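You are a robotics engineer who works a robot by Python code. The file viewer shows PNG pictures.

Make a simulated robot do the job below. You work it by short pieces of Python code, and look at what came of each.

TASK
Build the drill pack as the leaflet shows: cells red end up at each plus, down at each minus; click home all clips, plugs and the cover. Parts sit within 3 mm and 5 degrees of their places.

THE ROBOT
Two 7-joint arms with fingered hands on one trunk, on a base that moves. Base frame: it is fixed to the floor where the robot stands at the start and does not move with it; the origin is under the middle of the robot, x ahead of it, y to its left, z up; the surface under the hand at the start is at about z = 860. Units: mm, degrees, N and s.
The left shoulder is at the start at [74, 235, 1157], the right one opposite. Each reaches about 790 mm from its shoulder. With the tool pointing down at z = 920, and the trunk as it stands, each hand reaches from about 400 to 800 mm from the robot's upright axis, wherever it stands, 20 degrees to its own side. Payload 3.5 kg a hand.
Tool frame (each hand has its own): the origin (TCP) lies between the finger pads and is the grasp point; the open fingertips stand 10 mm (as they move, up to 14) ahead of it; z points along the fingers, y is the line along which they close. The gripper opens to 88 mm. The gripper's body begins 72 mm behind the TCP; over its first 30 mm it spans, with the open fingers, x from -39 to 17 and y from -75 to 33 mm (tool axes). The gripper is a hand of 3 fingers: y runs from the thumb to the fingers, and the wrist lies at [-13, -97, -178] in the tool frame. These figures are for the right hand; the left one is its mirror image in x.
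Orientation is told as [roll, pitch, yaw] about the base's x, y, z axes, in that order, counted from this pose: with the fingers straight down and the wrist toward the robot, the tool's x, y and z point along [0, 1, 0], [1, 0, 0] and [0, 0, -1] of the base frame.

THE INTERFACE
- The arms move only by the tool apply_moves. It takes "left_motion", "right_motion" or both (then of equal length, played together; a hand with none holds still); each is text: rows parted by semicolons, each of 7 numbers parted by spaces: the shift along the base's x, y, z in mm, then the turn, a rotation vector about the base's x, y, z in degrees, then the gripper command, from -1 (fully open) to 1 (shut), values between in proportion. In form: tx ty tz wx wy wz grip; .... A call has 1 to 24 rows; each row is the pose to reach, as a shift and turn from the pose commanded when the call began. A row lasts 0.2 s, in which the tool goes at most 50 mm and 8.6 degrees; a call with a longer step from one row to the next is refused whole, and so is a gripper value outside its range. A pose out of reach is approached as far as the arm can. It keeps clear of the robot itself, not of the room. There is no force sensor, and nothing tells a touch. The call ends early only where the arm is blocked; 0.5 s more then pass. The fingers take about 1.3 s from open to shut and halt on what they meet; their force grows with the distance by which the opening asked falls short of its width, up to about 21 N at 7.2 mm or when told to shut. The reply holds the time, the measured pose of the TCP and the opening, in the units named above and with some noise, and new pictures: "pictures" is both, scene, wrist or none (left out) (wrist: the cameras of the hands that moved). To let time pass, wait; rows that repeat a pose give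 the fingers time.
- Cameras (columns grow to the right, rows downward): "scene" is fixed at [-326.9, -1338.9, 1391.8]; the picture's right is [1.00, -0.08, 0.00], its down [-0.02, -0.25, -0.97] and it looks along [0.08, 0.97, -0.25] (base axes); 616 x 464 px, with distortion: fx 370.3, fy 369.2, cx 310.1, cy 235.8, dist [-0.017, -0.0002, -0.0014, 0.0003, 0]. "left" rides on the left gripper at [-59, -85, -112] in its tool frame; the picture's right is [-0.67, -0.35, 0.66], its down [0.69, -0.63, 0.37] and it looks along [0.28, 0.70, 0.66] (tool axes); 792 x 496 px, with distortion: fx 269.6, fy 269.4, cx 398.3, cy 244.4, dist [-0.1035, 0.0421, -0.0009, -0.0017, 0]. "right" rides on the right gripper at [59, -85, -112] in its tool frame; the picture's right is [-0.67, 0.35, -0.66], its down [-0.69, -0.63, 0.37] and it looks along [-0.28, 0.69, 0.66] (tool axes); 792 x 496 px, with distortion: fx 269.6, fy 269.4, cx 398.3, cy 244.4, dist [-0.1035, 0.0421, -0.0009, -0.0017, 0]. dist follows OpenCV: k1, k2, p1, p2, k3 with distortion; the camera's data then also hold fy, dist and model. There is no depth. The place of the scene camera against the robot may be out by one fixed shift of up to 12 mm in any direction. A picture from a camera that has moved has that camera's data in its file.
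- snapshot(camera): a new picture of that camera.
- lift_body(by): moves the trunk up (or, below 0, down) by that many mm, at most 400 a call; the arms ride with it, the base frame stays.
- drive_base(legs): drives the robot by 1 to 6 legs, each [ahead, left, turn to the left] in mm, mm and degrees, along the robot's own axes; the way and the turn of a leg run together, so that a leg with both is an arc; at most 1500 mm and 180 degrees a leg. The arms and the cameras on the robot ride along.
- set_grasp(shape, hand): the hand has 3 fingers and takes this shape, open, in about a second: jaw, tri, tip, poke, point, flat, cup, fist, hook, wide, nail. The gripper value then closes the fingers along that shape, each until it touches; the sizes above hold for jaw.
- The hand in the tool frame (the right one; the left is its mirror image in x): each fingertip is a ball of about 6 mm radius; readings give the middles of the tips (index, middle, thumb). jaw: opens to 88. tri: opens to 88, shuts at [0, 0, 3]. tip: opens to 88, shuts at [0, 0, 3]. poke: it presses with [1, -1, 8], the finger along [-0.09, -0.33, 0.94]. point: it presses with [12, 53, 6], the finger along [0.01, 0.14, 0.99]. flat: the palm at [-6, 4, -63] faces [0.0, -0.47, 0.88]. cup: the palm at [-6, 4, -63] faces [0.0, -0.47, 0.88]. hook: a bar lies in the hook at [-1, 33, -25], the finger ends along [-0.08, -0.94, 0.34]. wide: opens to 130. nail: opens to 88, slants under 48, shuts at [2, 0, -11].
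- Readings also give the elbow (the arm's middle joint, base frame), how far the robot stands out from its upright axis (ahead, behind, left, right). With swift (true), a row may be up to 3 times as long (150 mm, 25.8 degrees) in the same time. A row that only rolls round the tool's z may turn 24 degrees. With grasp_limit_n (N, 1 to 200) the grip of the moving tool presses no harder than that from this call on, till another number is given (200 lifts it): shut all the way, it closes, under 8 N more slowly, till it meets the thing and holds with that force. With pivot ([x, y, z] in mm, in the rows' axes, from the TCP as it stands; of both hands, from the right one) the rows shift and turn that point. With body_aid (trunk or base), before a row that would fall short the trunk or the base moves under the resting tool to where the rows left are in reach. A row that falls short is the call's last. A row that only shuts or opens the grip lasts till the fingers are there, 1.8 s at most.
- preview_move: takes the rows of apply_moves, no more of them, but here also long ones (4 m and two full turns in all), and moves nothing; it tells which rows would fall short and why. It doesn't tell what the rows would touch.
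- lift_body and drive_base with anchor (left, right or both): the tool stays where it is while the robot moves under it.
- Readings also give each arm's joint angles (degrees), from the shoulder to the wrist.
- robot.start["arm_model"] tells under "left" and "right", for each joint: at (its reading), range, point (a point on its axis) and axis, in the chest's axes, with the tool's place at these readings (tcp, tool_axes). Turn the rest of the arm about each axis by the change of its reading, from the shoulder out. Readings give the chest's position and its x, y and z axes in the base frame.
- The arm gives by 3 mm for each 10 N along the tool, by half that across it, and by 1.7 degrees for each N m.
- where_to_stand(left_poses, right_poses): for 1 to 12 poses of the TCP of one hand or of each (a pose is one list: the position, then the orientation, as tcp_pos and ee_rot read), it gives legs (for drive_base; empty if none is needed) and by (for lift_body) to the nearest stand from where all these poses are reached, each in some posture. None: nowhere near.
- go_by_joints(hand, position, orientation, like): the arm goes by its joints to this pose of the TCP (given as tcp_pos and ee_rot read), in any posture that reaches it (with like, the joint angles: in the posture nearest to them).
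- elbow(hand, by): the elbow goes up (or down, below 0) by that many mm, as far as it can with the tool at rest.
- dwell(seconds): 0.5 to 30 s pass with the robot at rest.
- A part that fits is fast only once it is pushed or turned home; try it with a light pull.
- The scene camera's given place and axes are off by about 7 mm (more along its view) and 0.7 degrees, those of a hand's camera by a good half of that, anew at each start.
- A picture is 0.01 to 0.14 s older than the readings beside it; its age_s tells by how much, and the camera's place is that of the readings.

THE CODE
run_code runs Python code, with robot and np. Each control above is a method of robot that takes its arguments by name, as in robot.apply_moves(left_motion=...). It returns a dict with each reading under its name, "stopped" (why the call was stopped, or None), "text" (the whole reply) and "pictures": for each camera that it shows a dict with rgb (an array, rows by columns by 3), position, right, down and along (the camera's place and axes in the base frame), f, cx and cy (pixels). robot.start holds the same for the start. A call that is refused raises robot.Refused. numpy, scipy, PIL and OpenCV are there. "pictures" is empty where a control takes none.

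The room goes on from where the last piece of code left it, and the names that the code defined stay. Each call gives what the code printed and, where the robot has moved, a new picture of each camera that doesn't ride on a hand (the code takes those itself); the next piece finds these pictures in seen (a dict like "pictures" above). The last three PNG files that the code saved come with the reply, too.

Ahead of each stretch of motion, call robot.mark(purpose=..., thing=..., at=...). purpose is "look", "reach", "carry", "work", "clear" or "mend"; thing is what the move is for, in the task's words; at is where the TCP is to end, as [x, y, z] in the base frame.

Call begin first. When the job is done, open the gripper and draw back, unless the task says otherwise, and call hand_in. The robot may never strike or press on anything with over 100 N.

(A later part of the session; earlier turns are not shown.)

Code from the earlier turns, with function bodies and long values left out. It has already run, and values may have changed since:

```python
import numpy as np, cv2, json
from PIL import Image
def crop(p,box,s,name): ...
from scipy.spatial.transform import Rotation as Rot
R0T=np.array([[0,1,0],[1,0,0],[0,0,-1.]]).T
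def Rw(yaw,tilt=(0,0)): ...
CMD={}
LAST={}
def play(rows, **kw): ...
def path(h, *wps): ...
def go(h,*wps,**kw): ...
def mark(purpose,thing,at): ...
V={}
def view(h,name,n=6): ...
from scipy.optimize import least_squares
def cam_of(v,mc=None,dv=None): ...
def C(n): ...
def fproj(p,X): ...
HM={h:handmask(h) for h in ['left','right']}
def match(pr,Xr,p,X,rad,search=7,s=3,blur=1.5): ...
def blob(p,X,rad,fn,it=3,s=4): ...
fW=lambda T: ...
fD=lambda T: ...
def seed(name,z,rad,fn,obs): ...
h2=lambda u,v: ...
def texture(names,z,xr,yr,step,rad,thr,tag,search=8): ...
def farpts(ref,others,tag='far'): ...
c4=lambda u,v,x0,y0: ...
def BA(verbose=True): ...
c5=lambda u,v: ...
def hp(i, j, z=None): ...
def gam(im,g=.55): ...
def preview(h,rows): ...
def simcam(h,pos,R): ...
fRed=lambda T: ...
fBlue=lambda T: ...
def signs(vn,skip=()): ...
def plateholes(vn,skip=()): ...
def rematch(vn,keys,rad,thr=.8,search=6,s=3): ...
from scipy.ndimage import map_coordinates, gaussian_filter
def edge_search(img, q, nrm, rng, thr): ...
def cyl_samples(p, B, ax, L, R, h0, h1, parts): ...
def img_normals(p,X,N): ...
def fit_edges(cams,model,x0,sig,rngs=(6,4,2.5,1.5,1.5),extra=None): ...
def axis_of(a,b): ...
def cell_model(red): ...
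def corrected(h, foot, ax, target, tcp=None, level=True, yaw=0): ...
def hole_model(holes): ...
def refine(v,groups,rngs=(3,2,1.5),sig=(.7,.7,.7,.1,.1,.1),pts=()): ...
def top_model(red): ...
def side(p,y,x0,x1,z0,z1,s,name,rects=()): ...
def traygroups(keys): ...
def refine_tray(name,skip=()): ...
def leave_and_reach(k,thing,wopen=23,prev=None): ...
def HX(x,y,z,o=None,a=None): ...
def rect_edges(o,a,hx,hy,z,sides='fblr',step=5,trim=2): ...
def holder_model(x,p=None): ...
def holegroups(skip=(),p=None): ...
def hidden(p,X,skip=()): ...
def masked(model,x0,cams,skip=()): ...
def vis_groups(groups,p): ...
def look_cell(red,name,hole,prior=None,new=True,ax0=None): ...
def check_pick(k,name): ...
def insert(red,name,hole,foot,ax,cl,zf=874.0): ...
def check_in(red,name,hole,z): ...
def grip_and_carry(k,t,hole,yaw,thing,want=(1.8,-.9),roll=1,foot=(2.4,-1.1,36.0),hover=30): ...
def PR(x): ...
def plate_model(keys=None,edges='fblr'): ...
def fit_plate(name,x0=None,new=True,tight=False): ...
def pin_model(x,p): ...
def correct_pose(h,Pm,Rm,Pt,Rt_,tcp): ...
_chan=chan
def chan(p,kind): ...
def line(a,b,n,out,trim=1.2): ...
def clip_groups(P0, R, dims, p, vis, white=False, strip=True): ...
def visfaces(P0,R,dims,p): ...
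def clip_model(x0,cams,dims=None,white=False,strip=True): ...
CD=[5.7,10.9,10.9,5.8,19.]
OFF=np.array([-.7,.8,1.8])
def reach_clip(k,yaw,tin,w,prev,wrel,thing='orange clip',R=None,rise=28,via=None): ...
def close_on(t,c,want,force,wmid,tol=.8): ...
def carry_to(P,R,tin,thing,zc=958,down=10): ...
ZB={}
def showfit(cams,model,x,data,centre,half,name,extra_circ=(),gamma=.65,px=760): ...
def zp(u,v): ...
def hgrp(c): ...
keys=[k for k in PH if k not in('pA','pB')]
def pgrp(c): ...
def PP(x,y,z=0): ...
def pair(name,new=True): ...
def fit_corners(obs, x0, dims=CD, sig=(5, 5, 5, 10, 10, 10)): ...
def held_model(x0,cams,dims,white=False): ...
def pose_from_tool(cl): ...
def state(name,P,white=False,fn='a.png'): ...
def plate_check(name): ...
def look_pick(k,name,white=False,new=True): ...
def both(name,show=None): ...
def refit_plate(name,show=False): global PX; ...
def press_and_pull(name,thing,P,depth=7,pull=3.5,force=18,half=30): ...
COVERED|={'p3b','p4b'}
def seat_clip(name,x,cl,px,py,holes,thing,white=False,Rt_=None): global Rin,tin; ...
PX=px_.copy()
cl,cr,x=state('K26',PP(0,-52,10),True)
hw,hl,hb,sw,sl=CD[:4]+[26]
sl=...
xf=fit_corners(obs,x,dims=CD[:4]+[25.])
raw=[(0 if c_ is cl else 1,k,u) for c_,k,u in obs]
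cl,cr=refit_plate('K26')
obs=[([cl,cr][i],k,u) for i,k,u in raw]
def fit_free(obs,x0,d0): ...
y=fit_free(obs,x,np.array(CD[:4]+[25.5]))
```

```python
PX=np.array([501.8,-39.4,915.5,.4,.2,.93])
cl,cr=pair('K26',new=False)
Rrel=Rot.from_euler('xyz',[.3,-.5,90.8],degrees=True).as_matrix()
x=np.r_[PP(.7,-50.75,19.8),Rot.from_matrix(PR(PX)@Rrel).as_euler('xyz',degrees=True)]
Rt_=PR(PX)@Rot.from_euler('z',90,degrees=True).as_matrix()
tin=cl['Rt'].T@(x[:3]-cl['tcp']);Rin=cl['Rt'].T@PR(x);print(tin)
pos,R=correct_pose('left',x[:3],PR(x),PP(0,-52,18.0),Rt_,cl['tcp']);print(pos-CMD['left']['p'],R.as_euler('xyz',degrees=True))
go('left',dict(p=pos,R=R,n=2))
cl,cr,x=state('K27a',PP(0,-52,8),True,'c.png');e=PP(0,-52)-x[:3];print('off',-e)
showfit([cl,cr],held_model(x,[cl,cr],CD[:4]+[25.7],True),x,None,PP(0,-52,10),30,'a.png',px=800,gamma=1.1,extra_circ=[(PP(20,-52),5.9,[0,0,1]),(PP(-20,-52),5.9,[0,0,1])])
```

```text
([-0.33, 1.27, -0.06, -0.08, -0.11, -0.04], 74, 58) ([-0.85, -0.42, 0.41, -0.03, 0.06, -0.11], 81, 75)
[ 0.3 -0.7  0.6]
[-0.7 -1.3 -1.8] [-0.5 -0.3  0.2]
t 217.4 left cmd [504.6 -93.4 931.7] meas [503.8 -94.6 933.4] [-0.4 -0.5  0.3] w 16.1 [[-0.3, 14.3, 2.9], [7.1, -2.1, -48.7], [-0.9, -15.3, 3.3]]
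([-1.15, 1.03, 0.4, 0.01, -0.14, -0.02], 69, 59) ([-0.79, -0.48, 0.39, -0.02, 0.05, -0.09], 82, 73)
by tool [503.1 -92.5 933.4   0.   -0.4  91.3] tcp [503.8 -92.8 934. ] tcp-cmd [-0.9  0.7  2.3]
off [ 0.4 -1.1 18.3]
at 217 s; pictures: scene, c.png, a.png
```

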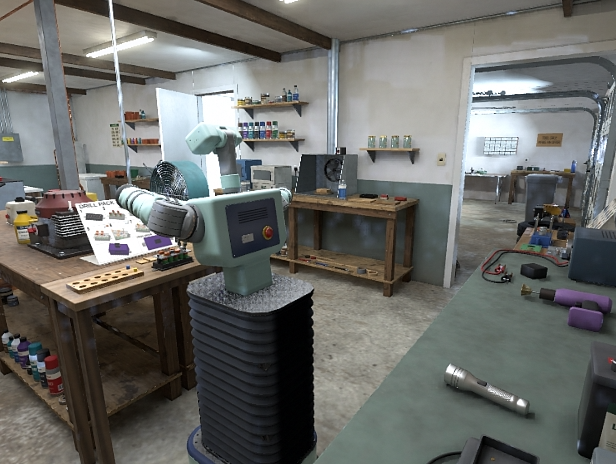

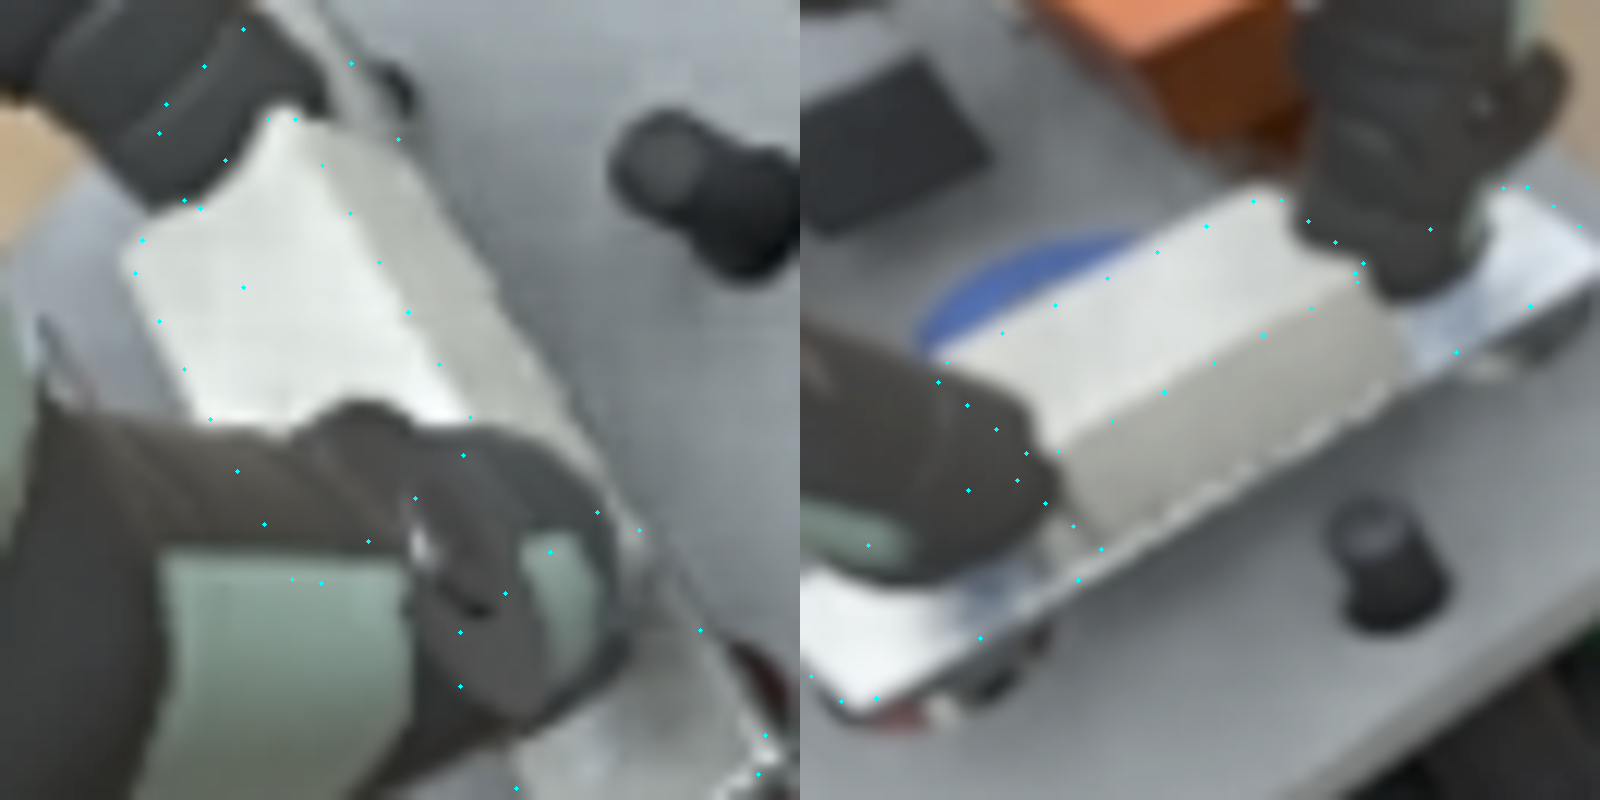

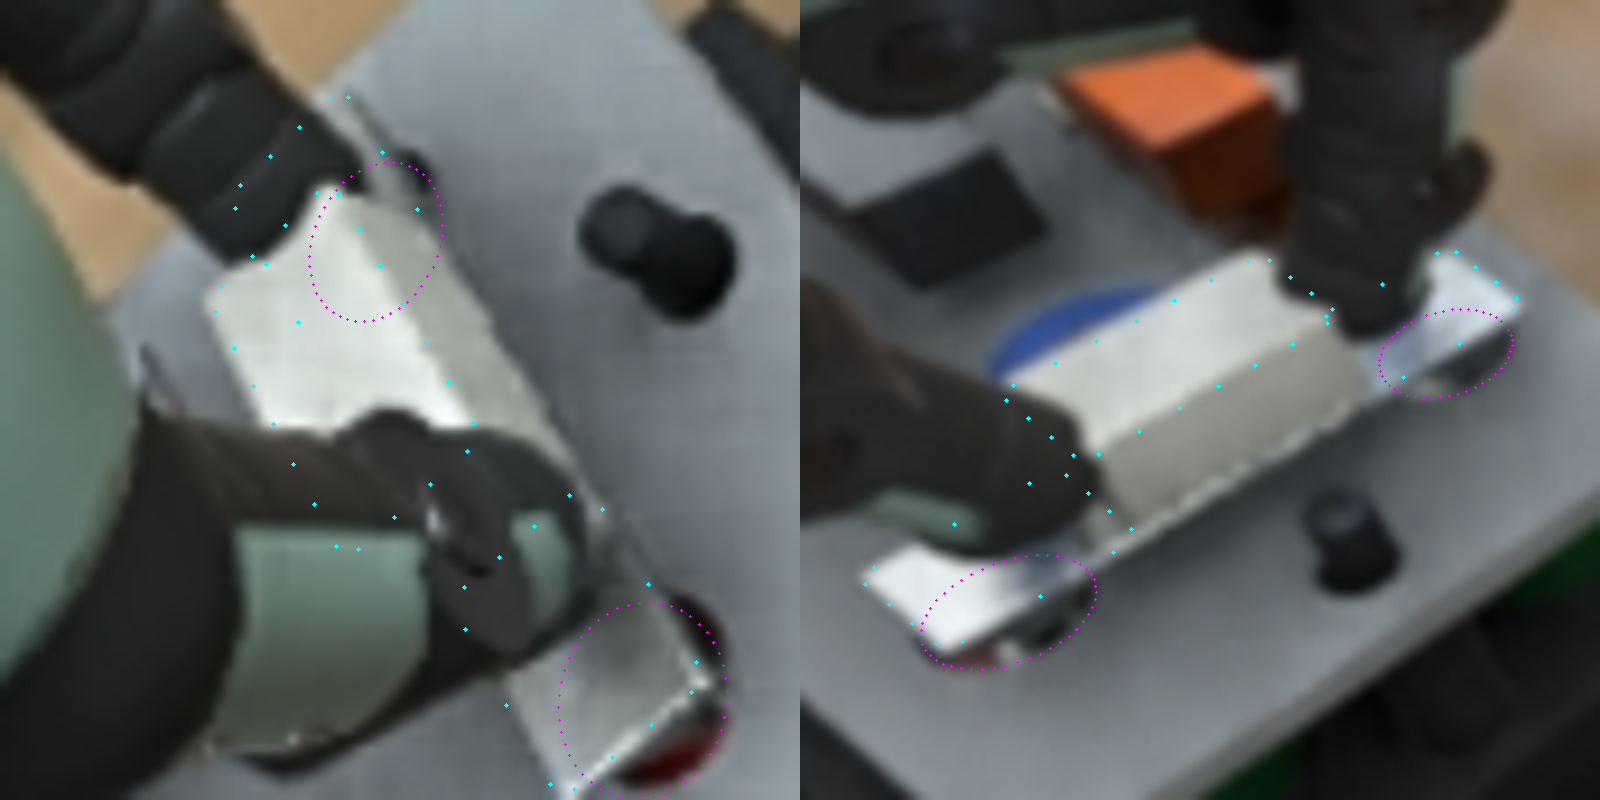

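```python
L=lambda u,v: zp(u-5,v+10)
obs=[(cl,(1,'t',-1),L(203,298)),(cl,(-1,'t',-1),L(328,182)),(cl,(-1,'s',1),L(710,683)),(cl,(1,'s',1),L(570,798)),(cl,(-1,'s',-1),L(343,88)),
(cr,(1,'t',1),zp(1000,378)),(cr,(1,'t',-1),zp(1253,247)),(cr,(1,'s',1),zp(858,576)),(cr,(-1,'s',1),zp(945,655)),(cr,(-1,'s',-1),zp(1525,307)),(cr,(1,'s',-1),zp(1447,247))]
y=fit_free(obs,x,np.array(CD[:4]+[25.7]))
print(PR(PX).T@(y[:3]-PX[:3]),Rot.from_matrix(PR(PX).T@PR(y)).as_euler('xyz',degrees=True))
```

```text
[503.35, -91.71, 933.51, 0.32, -1.06, 91.62, 5.76, 10.46, 12.09, 5.71, 25.93] [ 0.1  0.1  0.  -0.2 -0.1 -0.3 -0.6  0.3  0.1  0.1 -0.1  0.6 -0.1  0.4 -0.2  0.4  0.2 -0.5 -0.1 -0.5  0.3  0. ]
[  0.6 -52.2  18.4] [ 0.1 -0.7 90.7]
at 217 s; pictures: none, as the robot has not moved
```

```python
tin=cl['Rt'].T@(y[:3]+[-.1,-.3,0]-cl['tcp'])
go('left',dict(d=[-.6,.4,-1],n=1),dict(d=[0,0,-18.4+12.4+1],n=2))
COVERED.update({'p5f','p5b'})
cl,cr,x=state('K27',PP(0,-52,8),True);h=x[2]-PP(0,-52)[2];print('height',h)
showfit([cl,cr],held_model(x,[cl,cr],CD[:4]+[25.7],True),x,None,PP(0,-52,8),32,'a.png',px=800,gamma=1)
```

```text
t 218.3 left cmd [504.  -93.  925.7] meas [502.4 -94.1 930.3] [-0.4 -0.6  0.3] w 16.1 [[-0.3, 14.3, 2.9], [7.1, -2.1, -48.7], [-0.5, -15.5, 2.2]]
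([-0.29, 2.03, -0.63, -0.13, -0.06, -0.05], 73, 53) ([-1.33, -0.45, -0.09, 0.05, -0.03, -0.13], 66, 59)
by tool [502.8 -90.7 929.2   0.   -0.1  91.2] tcp [503.3 -91.4 929.6] tcp-cmd [-0.7  1.6  4. ]
height 14.019981768400498
at 218 s; pictures: scene, a.png
```

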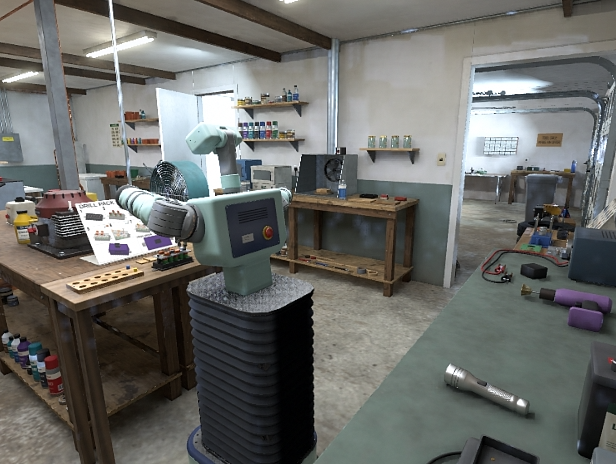

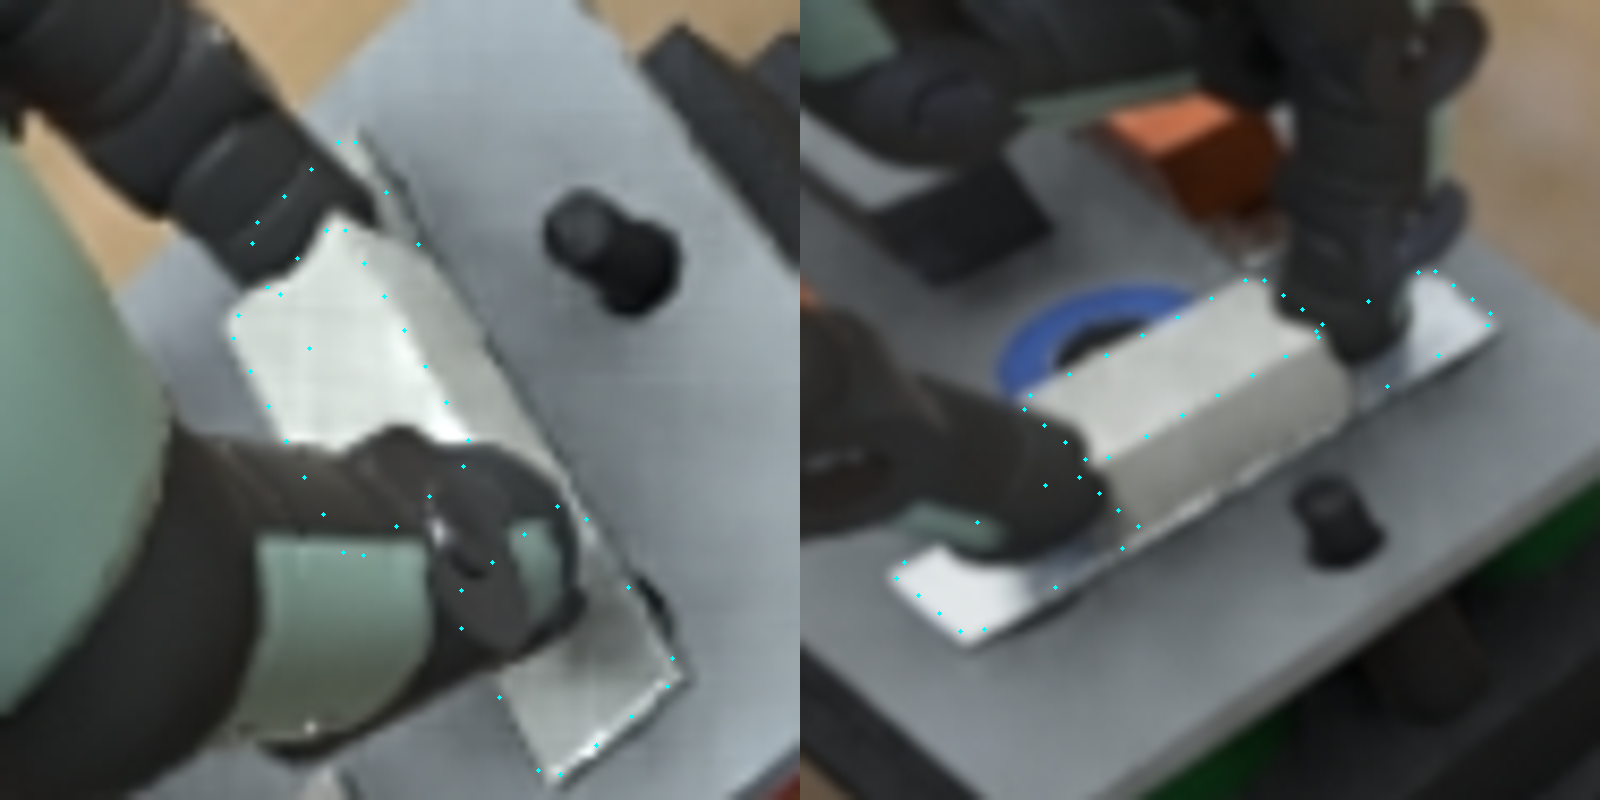

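```python
both('K27');press_and_pull('K27','white clip',PP(0,-52,6),depth=7,pull=4.8,half=36)
```

```text
K27 plate [0.13, 0.4, 0.03, -0.01, -0.08, 0.18] (26, 25) tcp [503.1 -90.7 929.1] rel plate z 13.92
t 219.1 left cmd [504.  -93.  918.7] meas [504.1 -93.6 927.6] [-0.5 -0.7  0.4] w 16.3 [[-0.3, 14.3, 2.9], [7.1, -2.1, -48.7], [-0.5, -13.9, 2.3]]
K27p plate [-0.02, 0.36, 0.36, 0.05, 0.22, 0.18] (27, 27) tcp [503.2 -91.4 927.1] rel plate z 11.69
t 220.0 left cmd [504.  -93.  930.5] meas [503.5 -92.4 932.6] [-0.4 -0.4  0.3] w 16.0 [[-0.3, 14.3, 2.9], [7.1, -2.1, -48.7], [-0.4, -14.8, 1.8]]
K27u plate [-0.03, 0.35, 1.4, 0.12, 0.43, 0.3] (29, 26) tcp [503.  -91.7 933.4] rel plate z 16.98
at 220 s; pictures: scene, b.png
```

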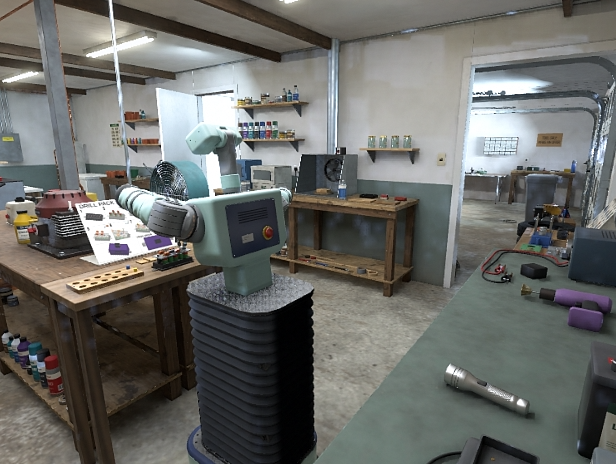

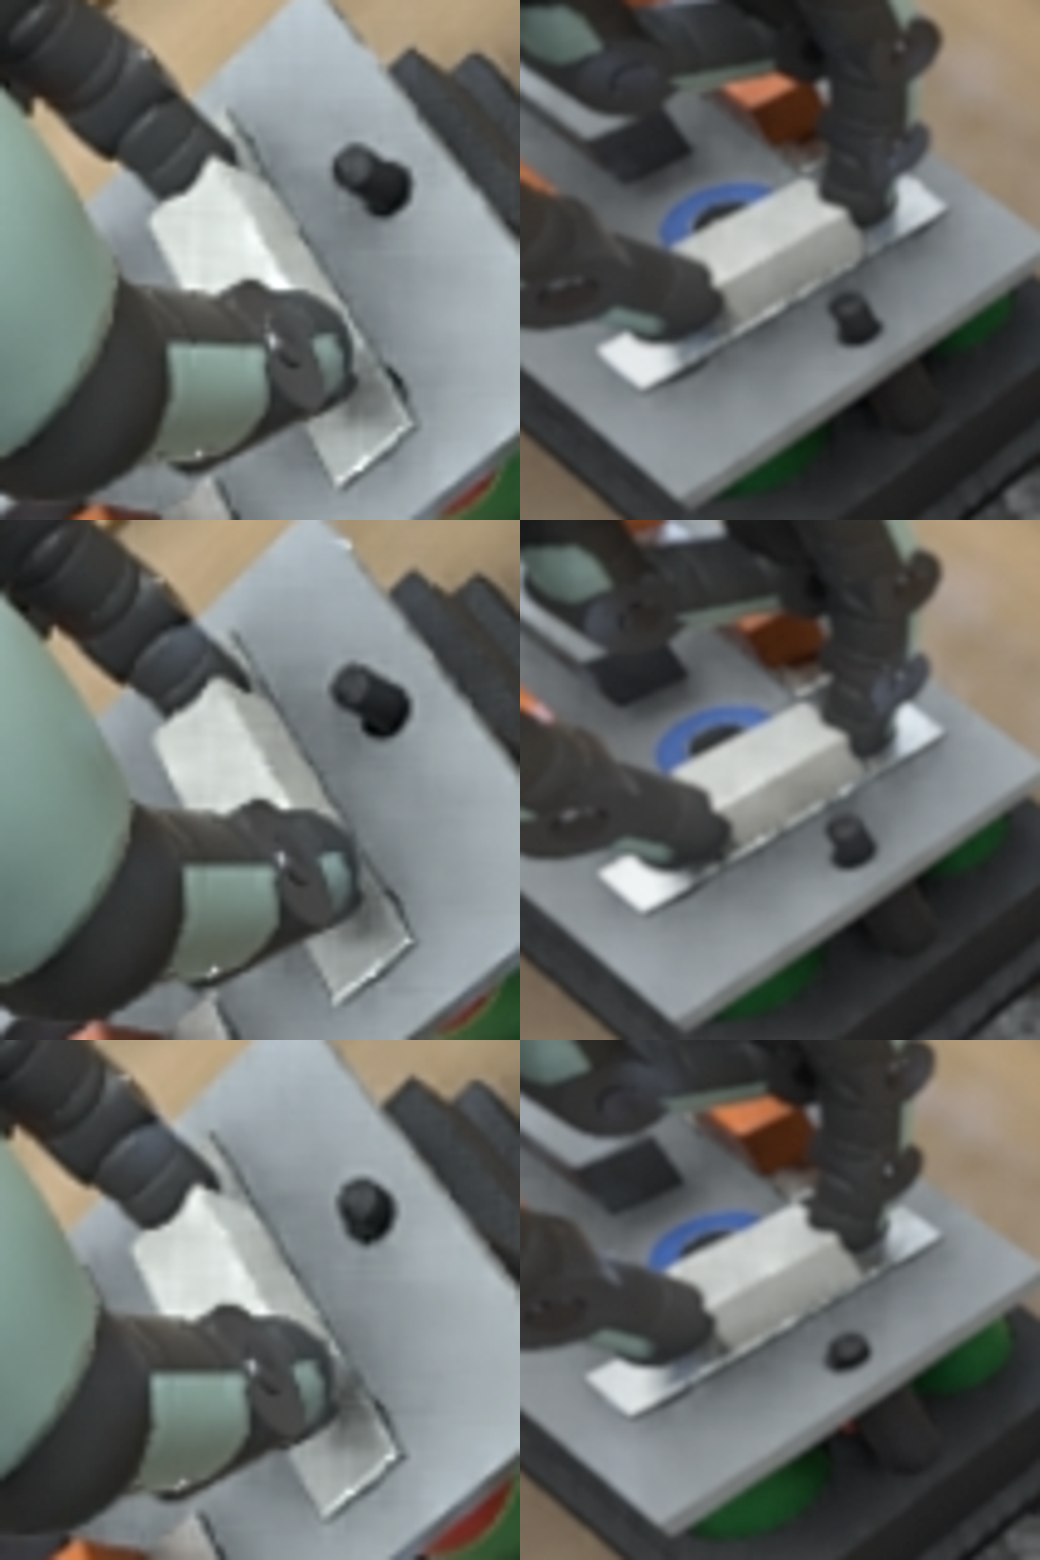

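```python
ims=[]
for n,P in [('K24',[555,134,888]),('K26',[555,134,888]),('RK24',[555,134,888]),('K26',[499.5,133,888]),('RK24',[499.5,133,888]),('P10',[499.5,133,888])]:
    c_=C(n)
    try:
        showfit([c_],None,None,None,P,16,'a.png',px=400,gamma=1);ims.append(np.array(Image.open('a.png')))
    except Exception as e: print(n,e);ims.append(np.zeros((400,400,3),np.uint8))
Image.fromarray(np.vstack([np.hstack(ims[:3]),np.hstack(ims[3:])])).save('a.png')
crop(V['K24'],(200,0,330,100),10,'b.png')
for n in V:
    if V[n]['hand']=='left':
        c_=C(n);out=[]
        for P in([499.5,133,888],[555,134,888]):
            u=fproj(c_,P)[0];d=np.array(P)-c_['position']
            ok=d@c_['along']>0 and 15<u[0]<777 and 15<u[1]<481 and HM['left'][int(u[1]),int(u[0])]==0
            out.append('%4d %s'%(np.linalg.norm(d),(d/np.linalg.norm(d)).round(1)) if ok else '-')
        if out!=['-','-'] and min([int(o.split()[0]) for o in out if o!='-'])<230: print(n,out)
```

```text
P2 [' 193 [ 0.5 -0.6 -0.7]', ' 223 [ 0.6 -0.5 -0.6]']
P3 [' 152 [ 0.2 -0.5 -0.9]', ' 171 [ 0.5 -0.4 -0.8]']
P4 [' 138 [ 0.2 -0.2 -0.9]', ' 159 [ 0.5 -0.2 -0.8]']
P5 [' 156 [ 0.5  0.1 -0.8]', ' 192 [ 0.7  0.1 -0.7]']
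P7 ['-', ' 191 [ 0.5 -0.6 -0.7]']
P8 [' 172 [ 0.5 -0.4 -0.8]', ' 205 [ 0.7 -0.3 -0.6]']
P9 [' 159 [ 0.5 -0.2 -0.8]', ' 194 [ 0.7 -0.1 -0.7]']
P10 [' 133 [ 0.2  0.1 -1. ]', ' 155 [ 0.5  0.1 -0.8]']
K11 [' 182 [-0.3 -0.8 -0.6]', ' 173 [ 0.  -0.8 -0.6]']
K24 ['-', ' 110 [-0.1 -0.3 -1. ]']
K25 ['-', ' 109 [-0.  -0.3 -0.9]']
at 220 s; pictures: a.png, b.png
```

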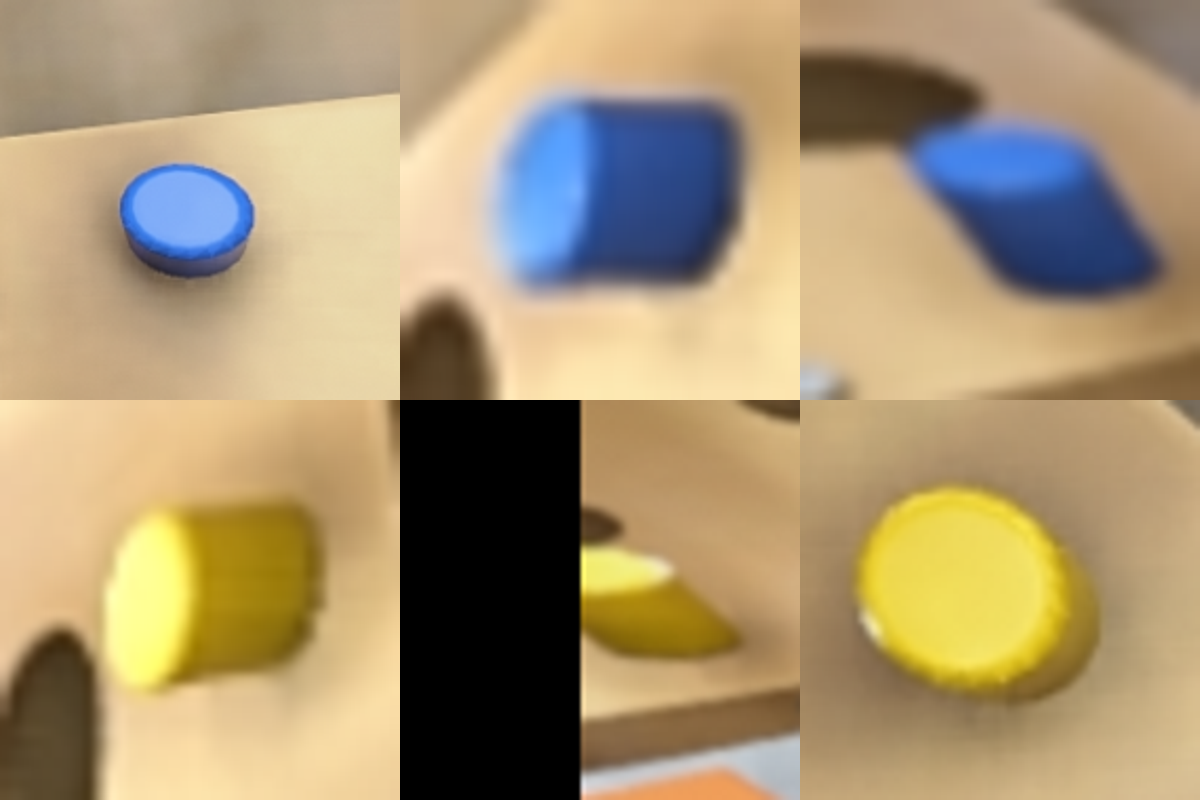

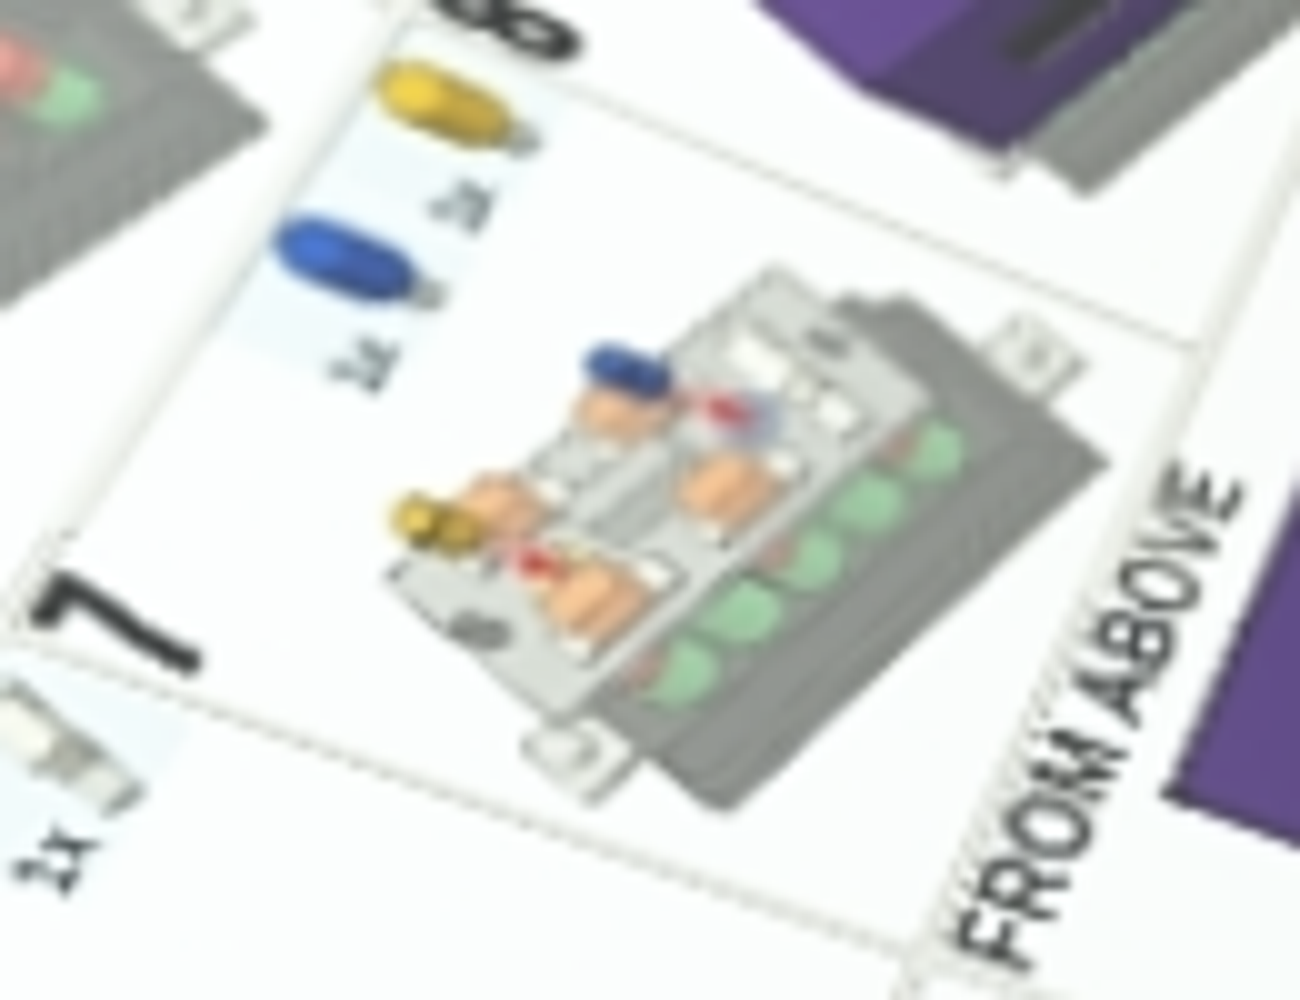

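```python
_chan0=_chan
def _chan(p,kind):
    if kind in('blu','yel'):
        key='_'+kind
        if key not in p:
            a=p['rgb'].astype(float);s=a.sum(2)+30
            v=(a[...,2]-a[...,0])/s*400 if kind=='blu' else (np.minimum(a[...,0],a[...,1])-a[...,2])/s*400
            p[key]=gaussian_filter(v,.6)
        return p[key]
    return _chan0(p,kind)
def plug_model(kind,parts=('side','up','low')):
    def m(y,p):
        X,N=cyl_samples(p,np.array([y[0],y[1],0.]),np.array([0,0,1.]),None,y[3],y[4],y[2],[q for q in parts if q!='side'])
        # side samples with a fixed count
        B=np.array([y[0],y[1],(y[2]+y[4])/2]);d=(B-p['position'])*[1,1,0];D=np.linalg.norm(d);e1=-d/D;ax=np.array([0,0,1.]);e2=np.cross(ax,e1);al=np.arccos(min(1,y[3]/D));X=list(X)
        if 'side' in parts:
            for sg in(1,-1):
                n=np.cos(al)*e1+sg*np.sin(al)*e2
                for h in np.linspace(y[4]+1.5,y[2]-2,5): X.append(np.array([y[0],y[1],h])+y[3]*n);N.append((n,ax))
        return [(np.array(X),N,kind,1,5)]
    return m
PL={}
for k,kind,P,names in [('b','blu',[555,134],['K24','K25','K26','K27','RK24','P10','P5','P4','K11','P9']),('y','yel',[499.5,133],['K26','K27','P10','P5','P4','P3','K11','P9'])]:
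    cams=[C(n) for n in names];m=plug_model(kind)
    y,sd,n,data=fit_edges(cams,m,np.array(P+[894,7,879.5]),np.array([3,3,3,1,3]),rngs=(6,4,3,2,2))
    print(k,y.round(2),sd.round(2),n);PL[k]=y
    showfit(cams[:6],m,y,data,[y[0],y[1],887],14,k+'.png',px=300,gamma=1)
Image.fromarray(np.vstack([np.array(Image.open('b.png')),np.array(Image.open('y.png'))])).save('a.png')
```

```text
b [556.8 135.2 892.6   6.5 880.4] [0.  0.  0.1 0.  0.1] (318, 263)
y [501.4 134.2 892.4   6.9 879.7] [0.  0.  0.1 0.  0.1] (270, 229)
at 220 s; pictures: b.png, y.png, a.png
```

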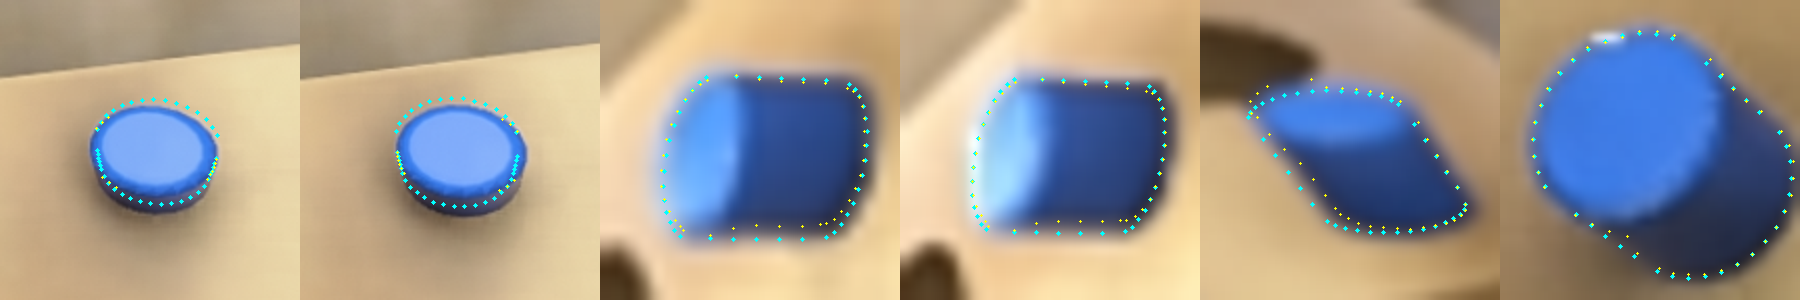

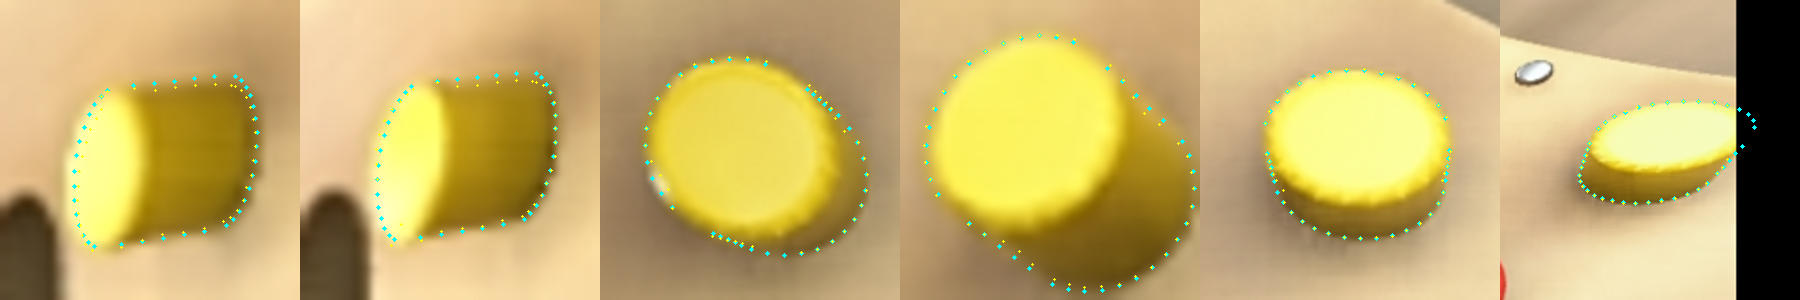

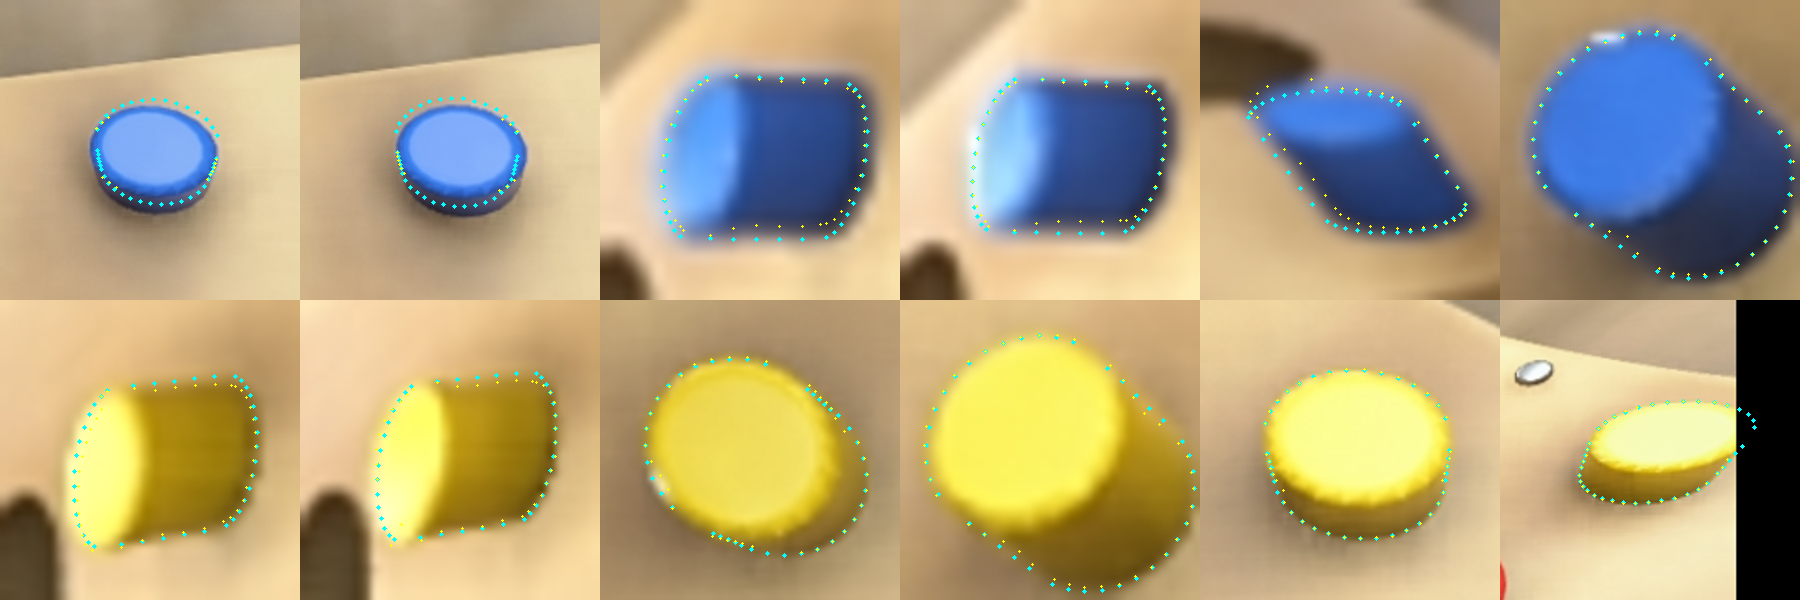

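```python
PL['b'][:]=[556.8,135.4,892.8,6.8,879.6];PL['y'][:]=[501.4,134.2,892.8,6.9,879.6]
def reach_plug(k,yaw,prev,wrel,thing,rise=28,w=30):
    R=Rw(yaw);tg=np.array([PL[k][0],PL[k][1],891.2])-R.as_matrix()@R0T@np.array([0,-.7,0])-OFF;p0=CMD['left']['p']
    mark('clear',prev,p0+[0,0,rise])
    go('left',*([dict(w=wrel,n=1)] if wrel else []),dict(d=[0,0,8],n=1),dict(d=[0,0,rise-8],n=1))
    p0=CMD['left']['p'];mark('reach',thing,tg)
    dirn=(tg-p0)*[1,1,0];dirn/=np.linalg.norm(dirn)
    rows=path('left',dict(p=p0+20*dirn+[0,0,6],n=1),dict(p=tg-22*dirn+[0,0,52],R=R,w=w,v=42),dict(p=tg-4*dirn+[0,0,35],n=1),dict(p=tg+[0,0,16],n=1),dict(p=tg+[0,0,.5],n=2))
    s=preview('left',rows); assert 'every row' in s,s
    play({'left':rows})
def look_plug(k,name,new=True):
    if new: view('left',name,4)
    p=V[name];p['dv']=np.array([-.3,.6,0,0,0,0.]);c=cam_of(p);m=plug_model({'b':'blu','y':'yel'}[k]);best=None
    for sx,sy in [(0,0),(2,0),(-2,0),(0,2),(0,-2)]:
        y,sd,n,data=fit_edges([c],m,PL[k]+[sx,sy,0,0,0],np.array([2.5,2.5,.1,.1,.1]),rngs=(3,2,1.5))
        if best is None or n[1]>best[1][1]: best=(y,n,data)
    y,n,data=best;t=c['Rt'].T@(y[:3]-c['tcp']);print('plug',y,n,'top in tool',t,'tcp',c['tcp'])
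    showfit([c],m,y,data,y[:3]-[0,0,6],26,'b.png',px=700,gamma=.9);return y,c,t
go('left',dict(d=[0,0,-4.5],n=1))
reach_plug('b',PX[5],'white clip',29,'blue plug')
y,c,t=look_plug('b','G1')
view('right','RG1',4);cr=C('RK24').copy();cr=dict(cr,rgb=V['RG1']['rgb'])
showfit([cr],None,None,None,PP(0,-20,5),50,'c.png',px=800,gamma=.85)
```

```text
t 220.6 left cmd [504. -93. 926.] meas [504.7 -92.7 930. ] [-0.4 -0.4  0.3] w 16.0 [[-0.3, 14.3, 2.9], [7.1, -2.1, -48.7], [-0.4, -14.8, 1.8]]
t 222.5 left cmd [504. -93. 954.] meas [503.1 -92.9 956.3] [-0.4 -0.4  0.3] w 29.6 [[1.1, 21.0, 4.1], [7.8, -4.4, -39.8], [0.0, -21.9, 1.8]]
t 225.1 left cmd [558.2 134.6 889.9] meas [558.1 134.6 893.2] [-0.2 -0.2  0.8] w 29.6 [[1.1, 21.0, 4.1], [7.8, -4.4, -39.8], [0.0, -21.9, 1.8]]
plug [557.7 134.2 892.7   6.5 879.7] (37, 35) top in tool [-0.4 -0.8 -0.7] tcp [558.6 134.6 892. ]
at 225 s; pictures: scene, b.png, c.png
```

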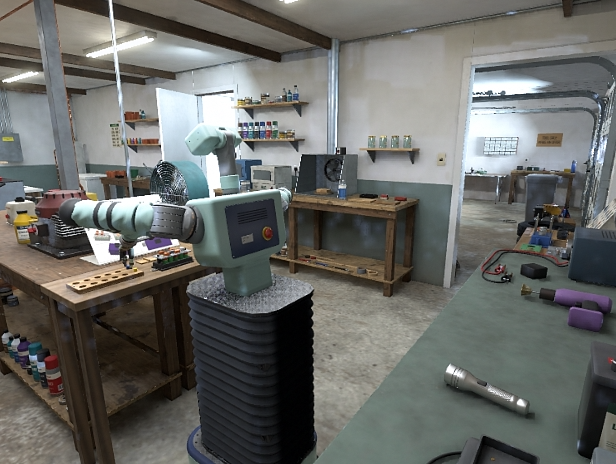

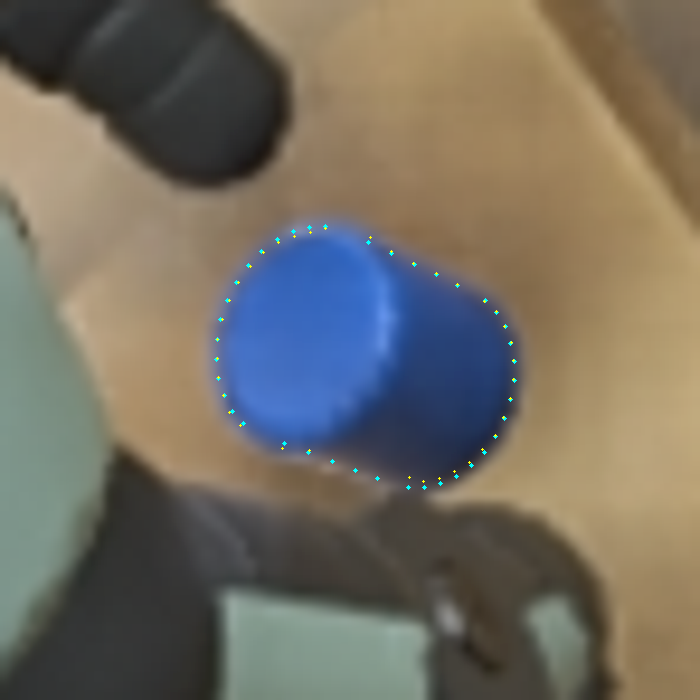

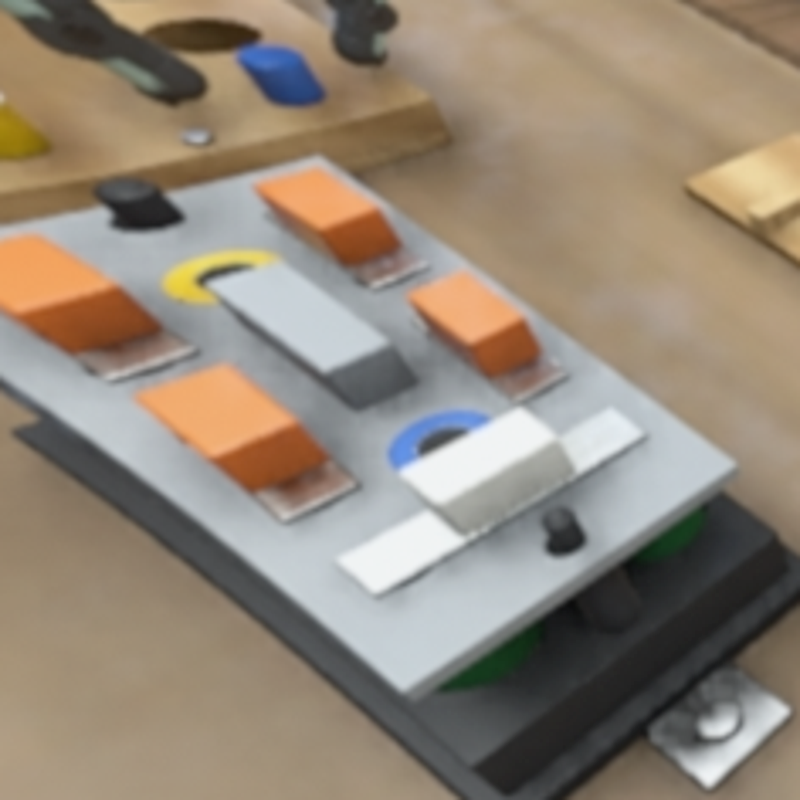

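```python
go('left',dict(d=[0,0,-1.3],w=22,n=1),dict(w=0,n=1),grasp_limit_n=12)
y,c,t=look_plug('b','G2')
print(LAST['r']['left_gripper_width'])
view('right','RG2',4);cr=dict(C('RK24'),rgb=V['RG2']['rgb'])
showfit([cr],None,None,None,y[:3],30,'c.png',px=600,gamma=.85)
```

```text
t 226.8 left cmd [558.2 134.6 888.6] meas [558.4 134.9 890.9] [-0.2 -0.2  0.8] w 9.7 [[-0.9, 7.7, 3.0], [8.4, -2.3, -42.9], [-0.7, -12.5, 1.4]]
plug [555.1 135.2 892.7   6.7 879.6] (24, 22) top in tool [ 0.4 -1.8 -2.3] tcp [556.9 134.8 890.4]
9.7
at 227 s; pictures: scene, b.png, c.png
```

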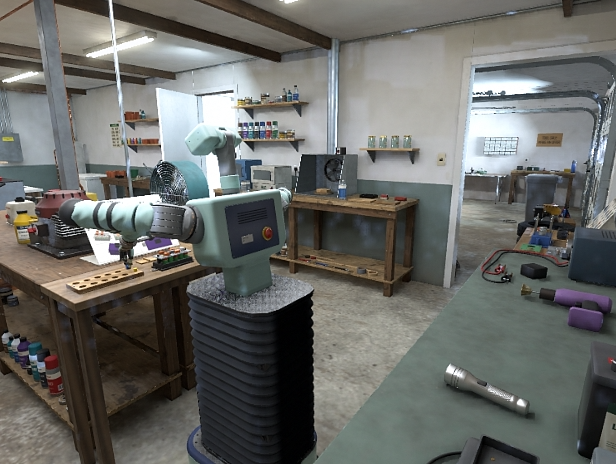

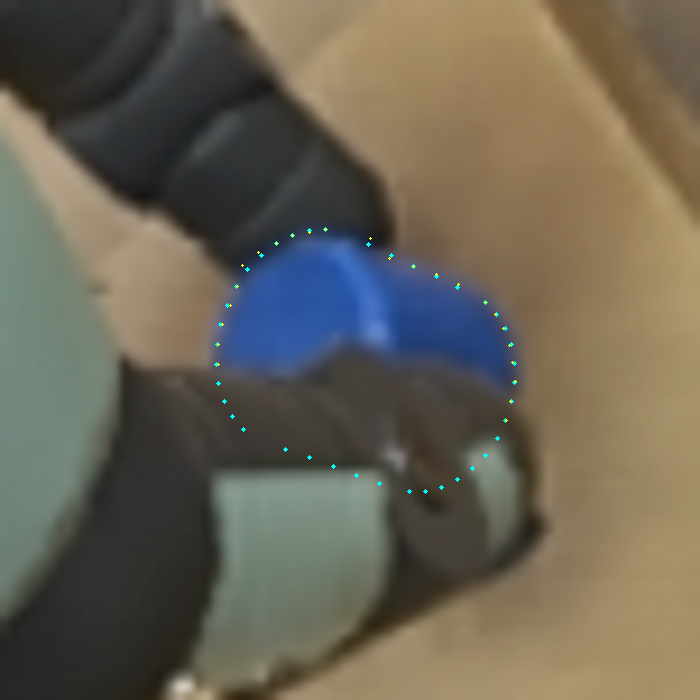

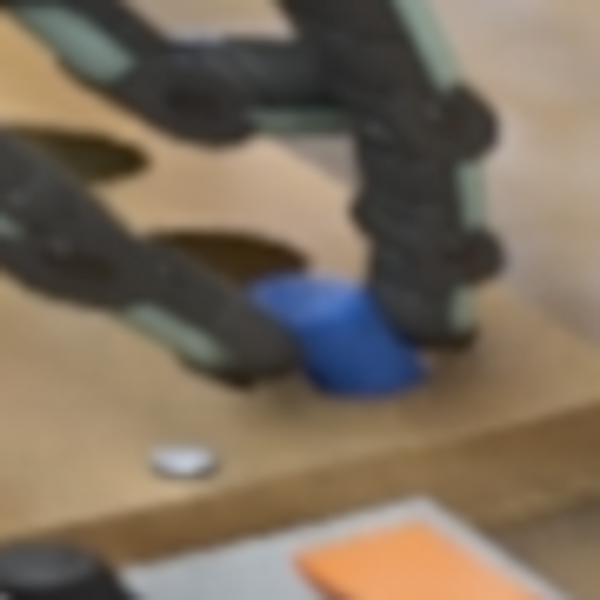

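```python
def carry_plug(P,R,tin,thing):
    tg=np.array(P)-R.as_matrix()@R0T@np.array(tin)-OFF;p0=CMD['left']['p']
    mark('carry',thing,tg-[0,0,19])
    dirn=(tg-p0)*[1,1,0];dirn/=np.linalg.norm(dirn)
    a=p0+10*dirn;a[2]=p0[2]+58;a2=p0+42*dirn;a2[2]=965;b=tg-22*dirn;b[2]=966;c=tg-3*dirn;c[2]=959
    rows=path('left',dict(d=[0,0,7],n=1),dict(d=[0,0,10],n=1),dict(d=[0,0,14],n=1),dict(p=a,n=1),dict(p=a2,n=1),dict(p=b,R=R,v=38),dict(p=c,n=1),dict(p=tg,n=2))
    s=preview('left',rows); assert 'every row' in s,s
    play({'left':rows})
tin=np.array([0,-2,-2.3])
carry_plug(PP(0,-31,33.5),Rw(PX[5]),tin,'blue plug')
cl,cr=pair('G3');print(cl['tcp'],cl['tcp']-CMD['left']['p'])
showfit([cl,cr],None,None,None,PP(0,-31,15),30,'a.png',px=800,gamma=.85,extra_circ=[(PP(0,-31),4.3,[0,0,1])])
```

```text
t 229.7 left cmd [505.1 -71.4 944.7] meas [504.6 -72.  948.1] [-0.1  0.   0.8] w 7.5 [[-1.2, 8.4, 3.9], [7.3, -2.4, -49.3], [-3.1, -12.1, 2.0]]
([-0.79, 1.95, -0.54, 0.01, -0.08, -0.05], 87, 73) ([-0.83, -0.28, -0.08, -0.05, 0.07, -0.09], 73, 58)
[504.2 -70.5 946.6] [-0.9  0.9  1.9]
at 230 s; pictures: scene, a.png
```

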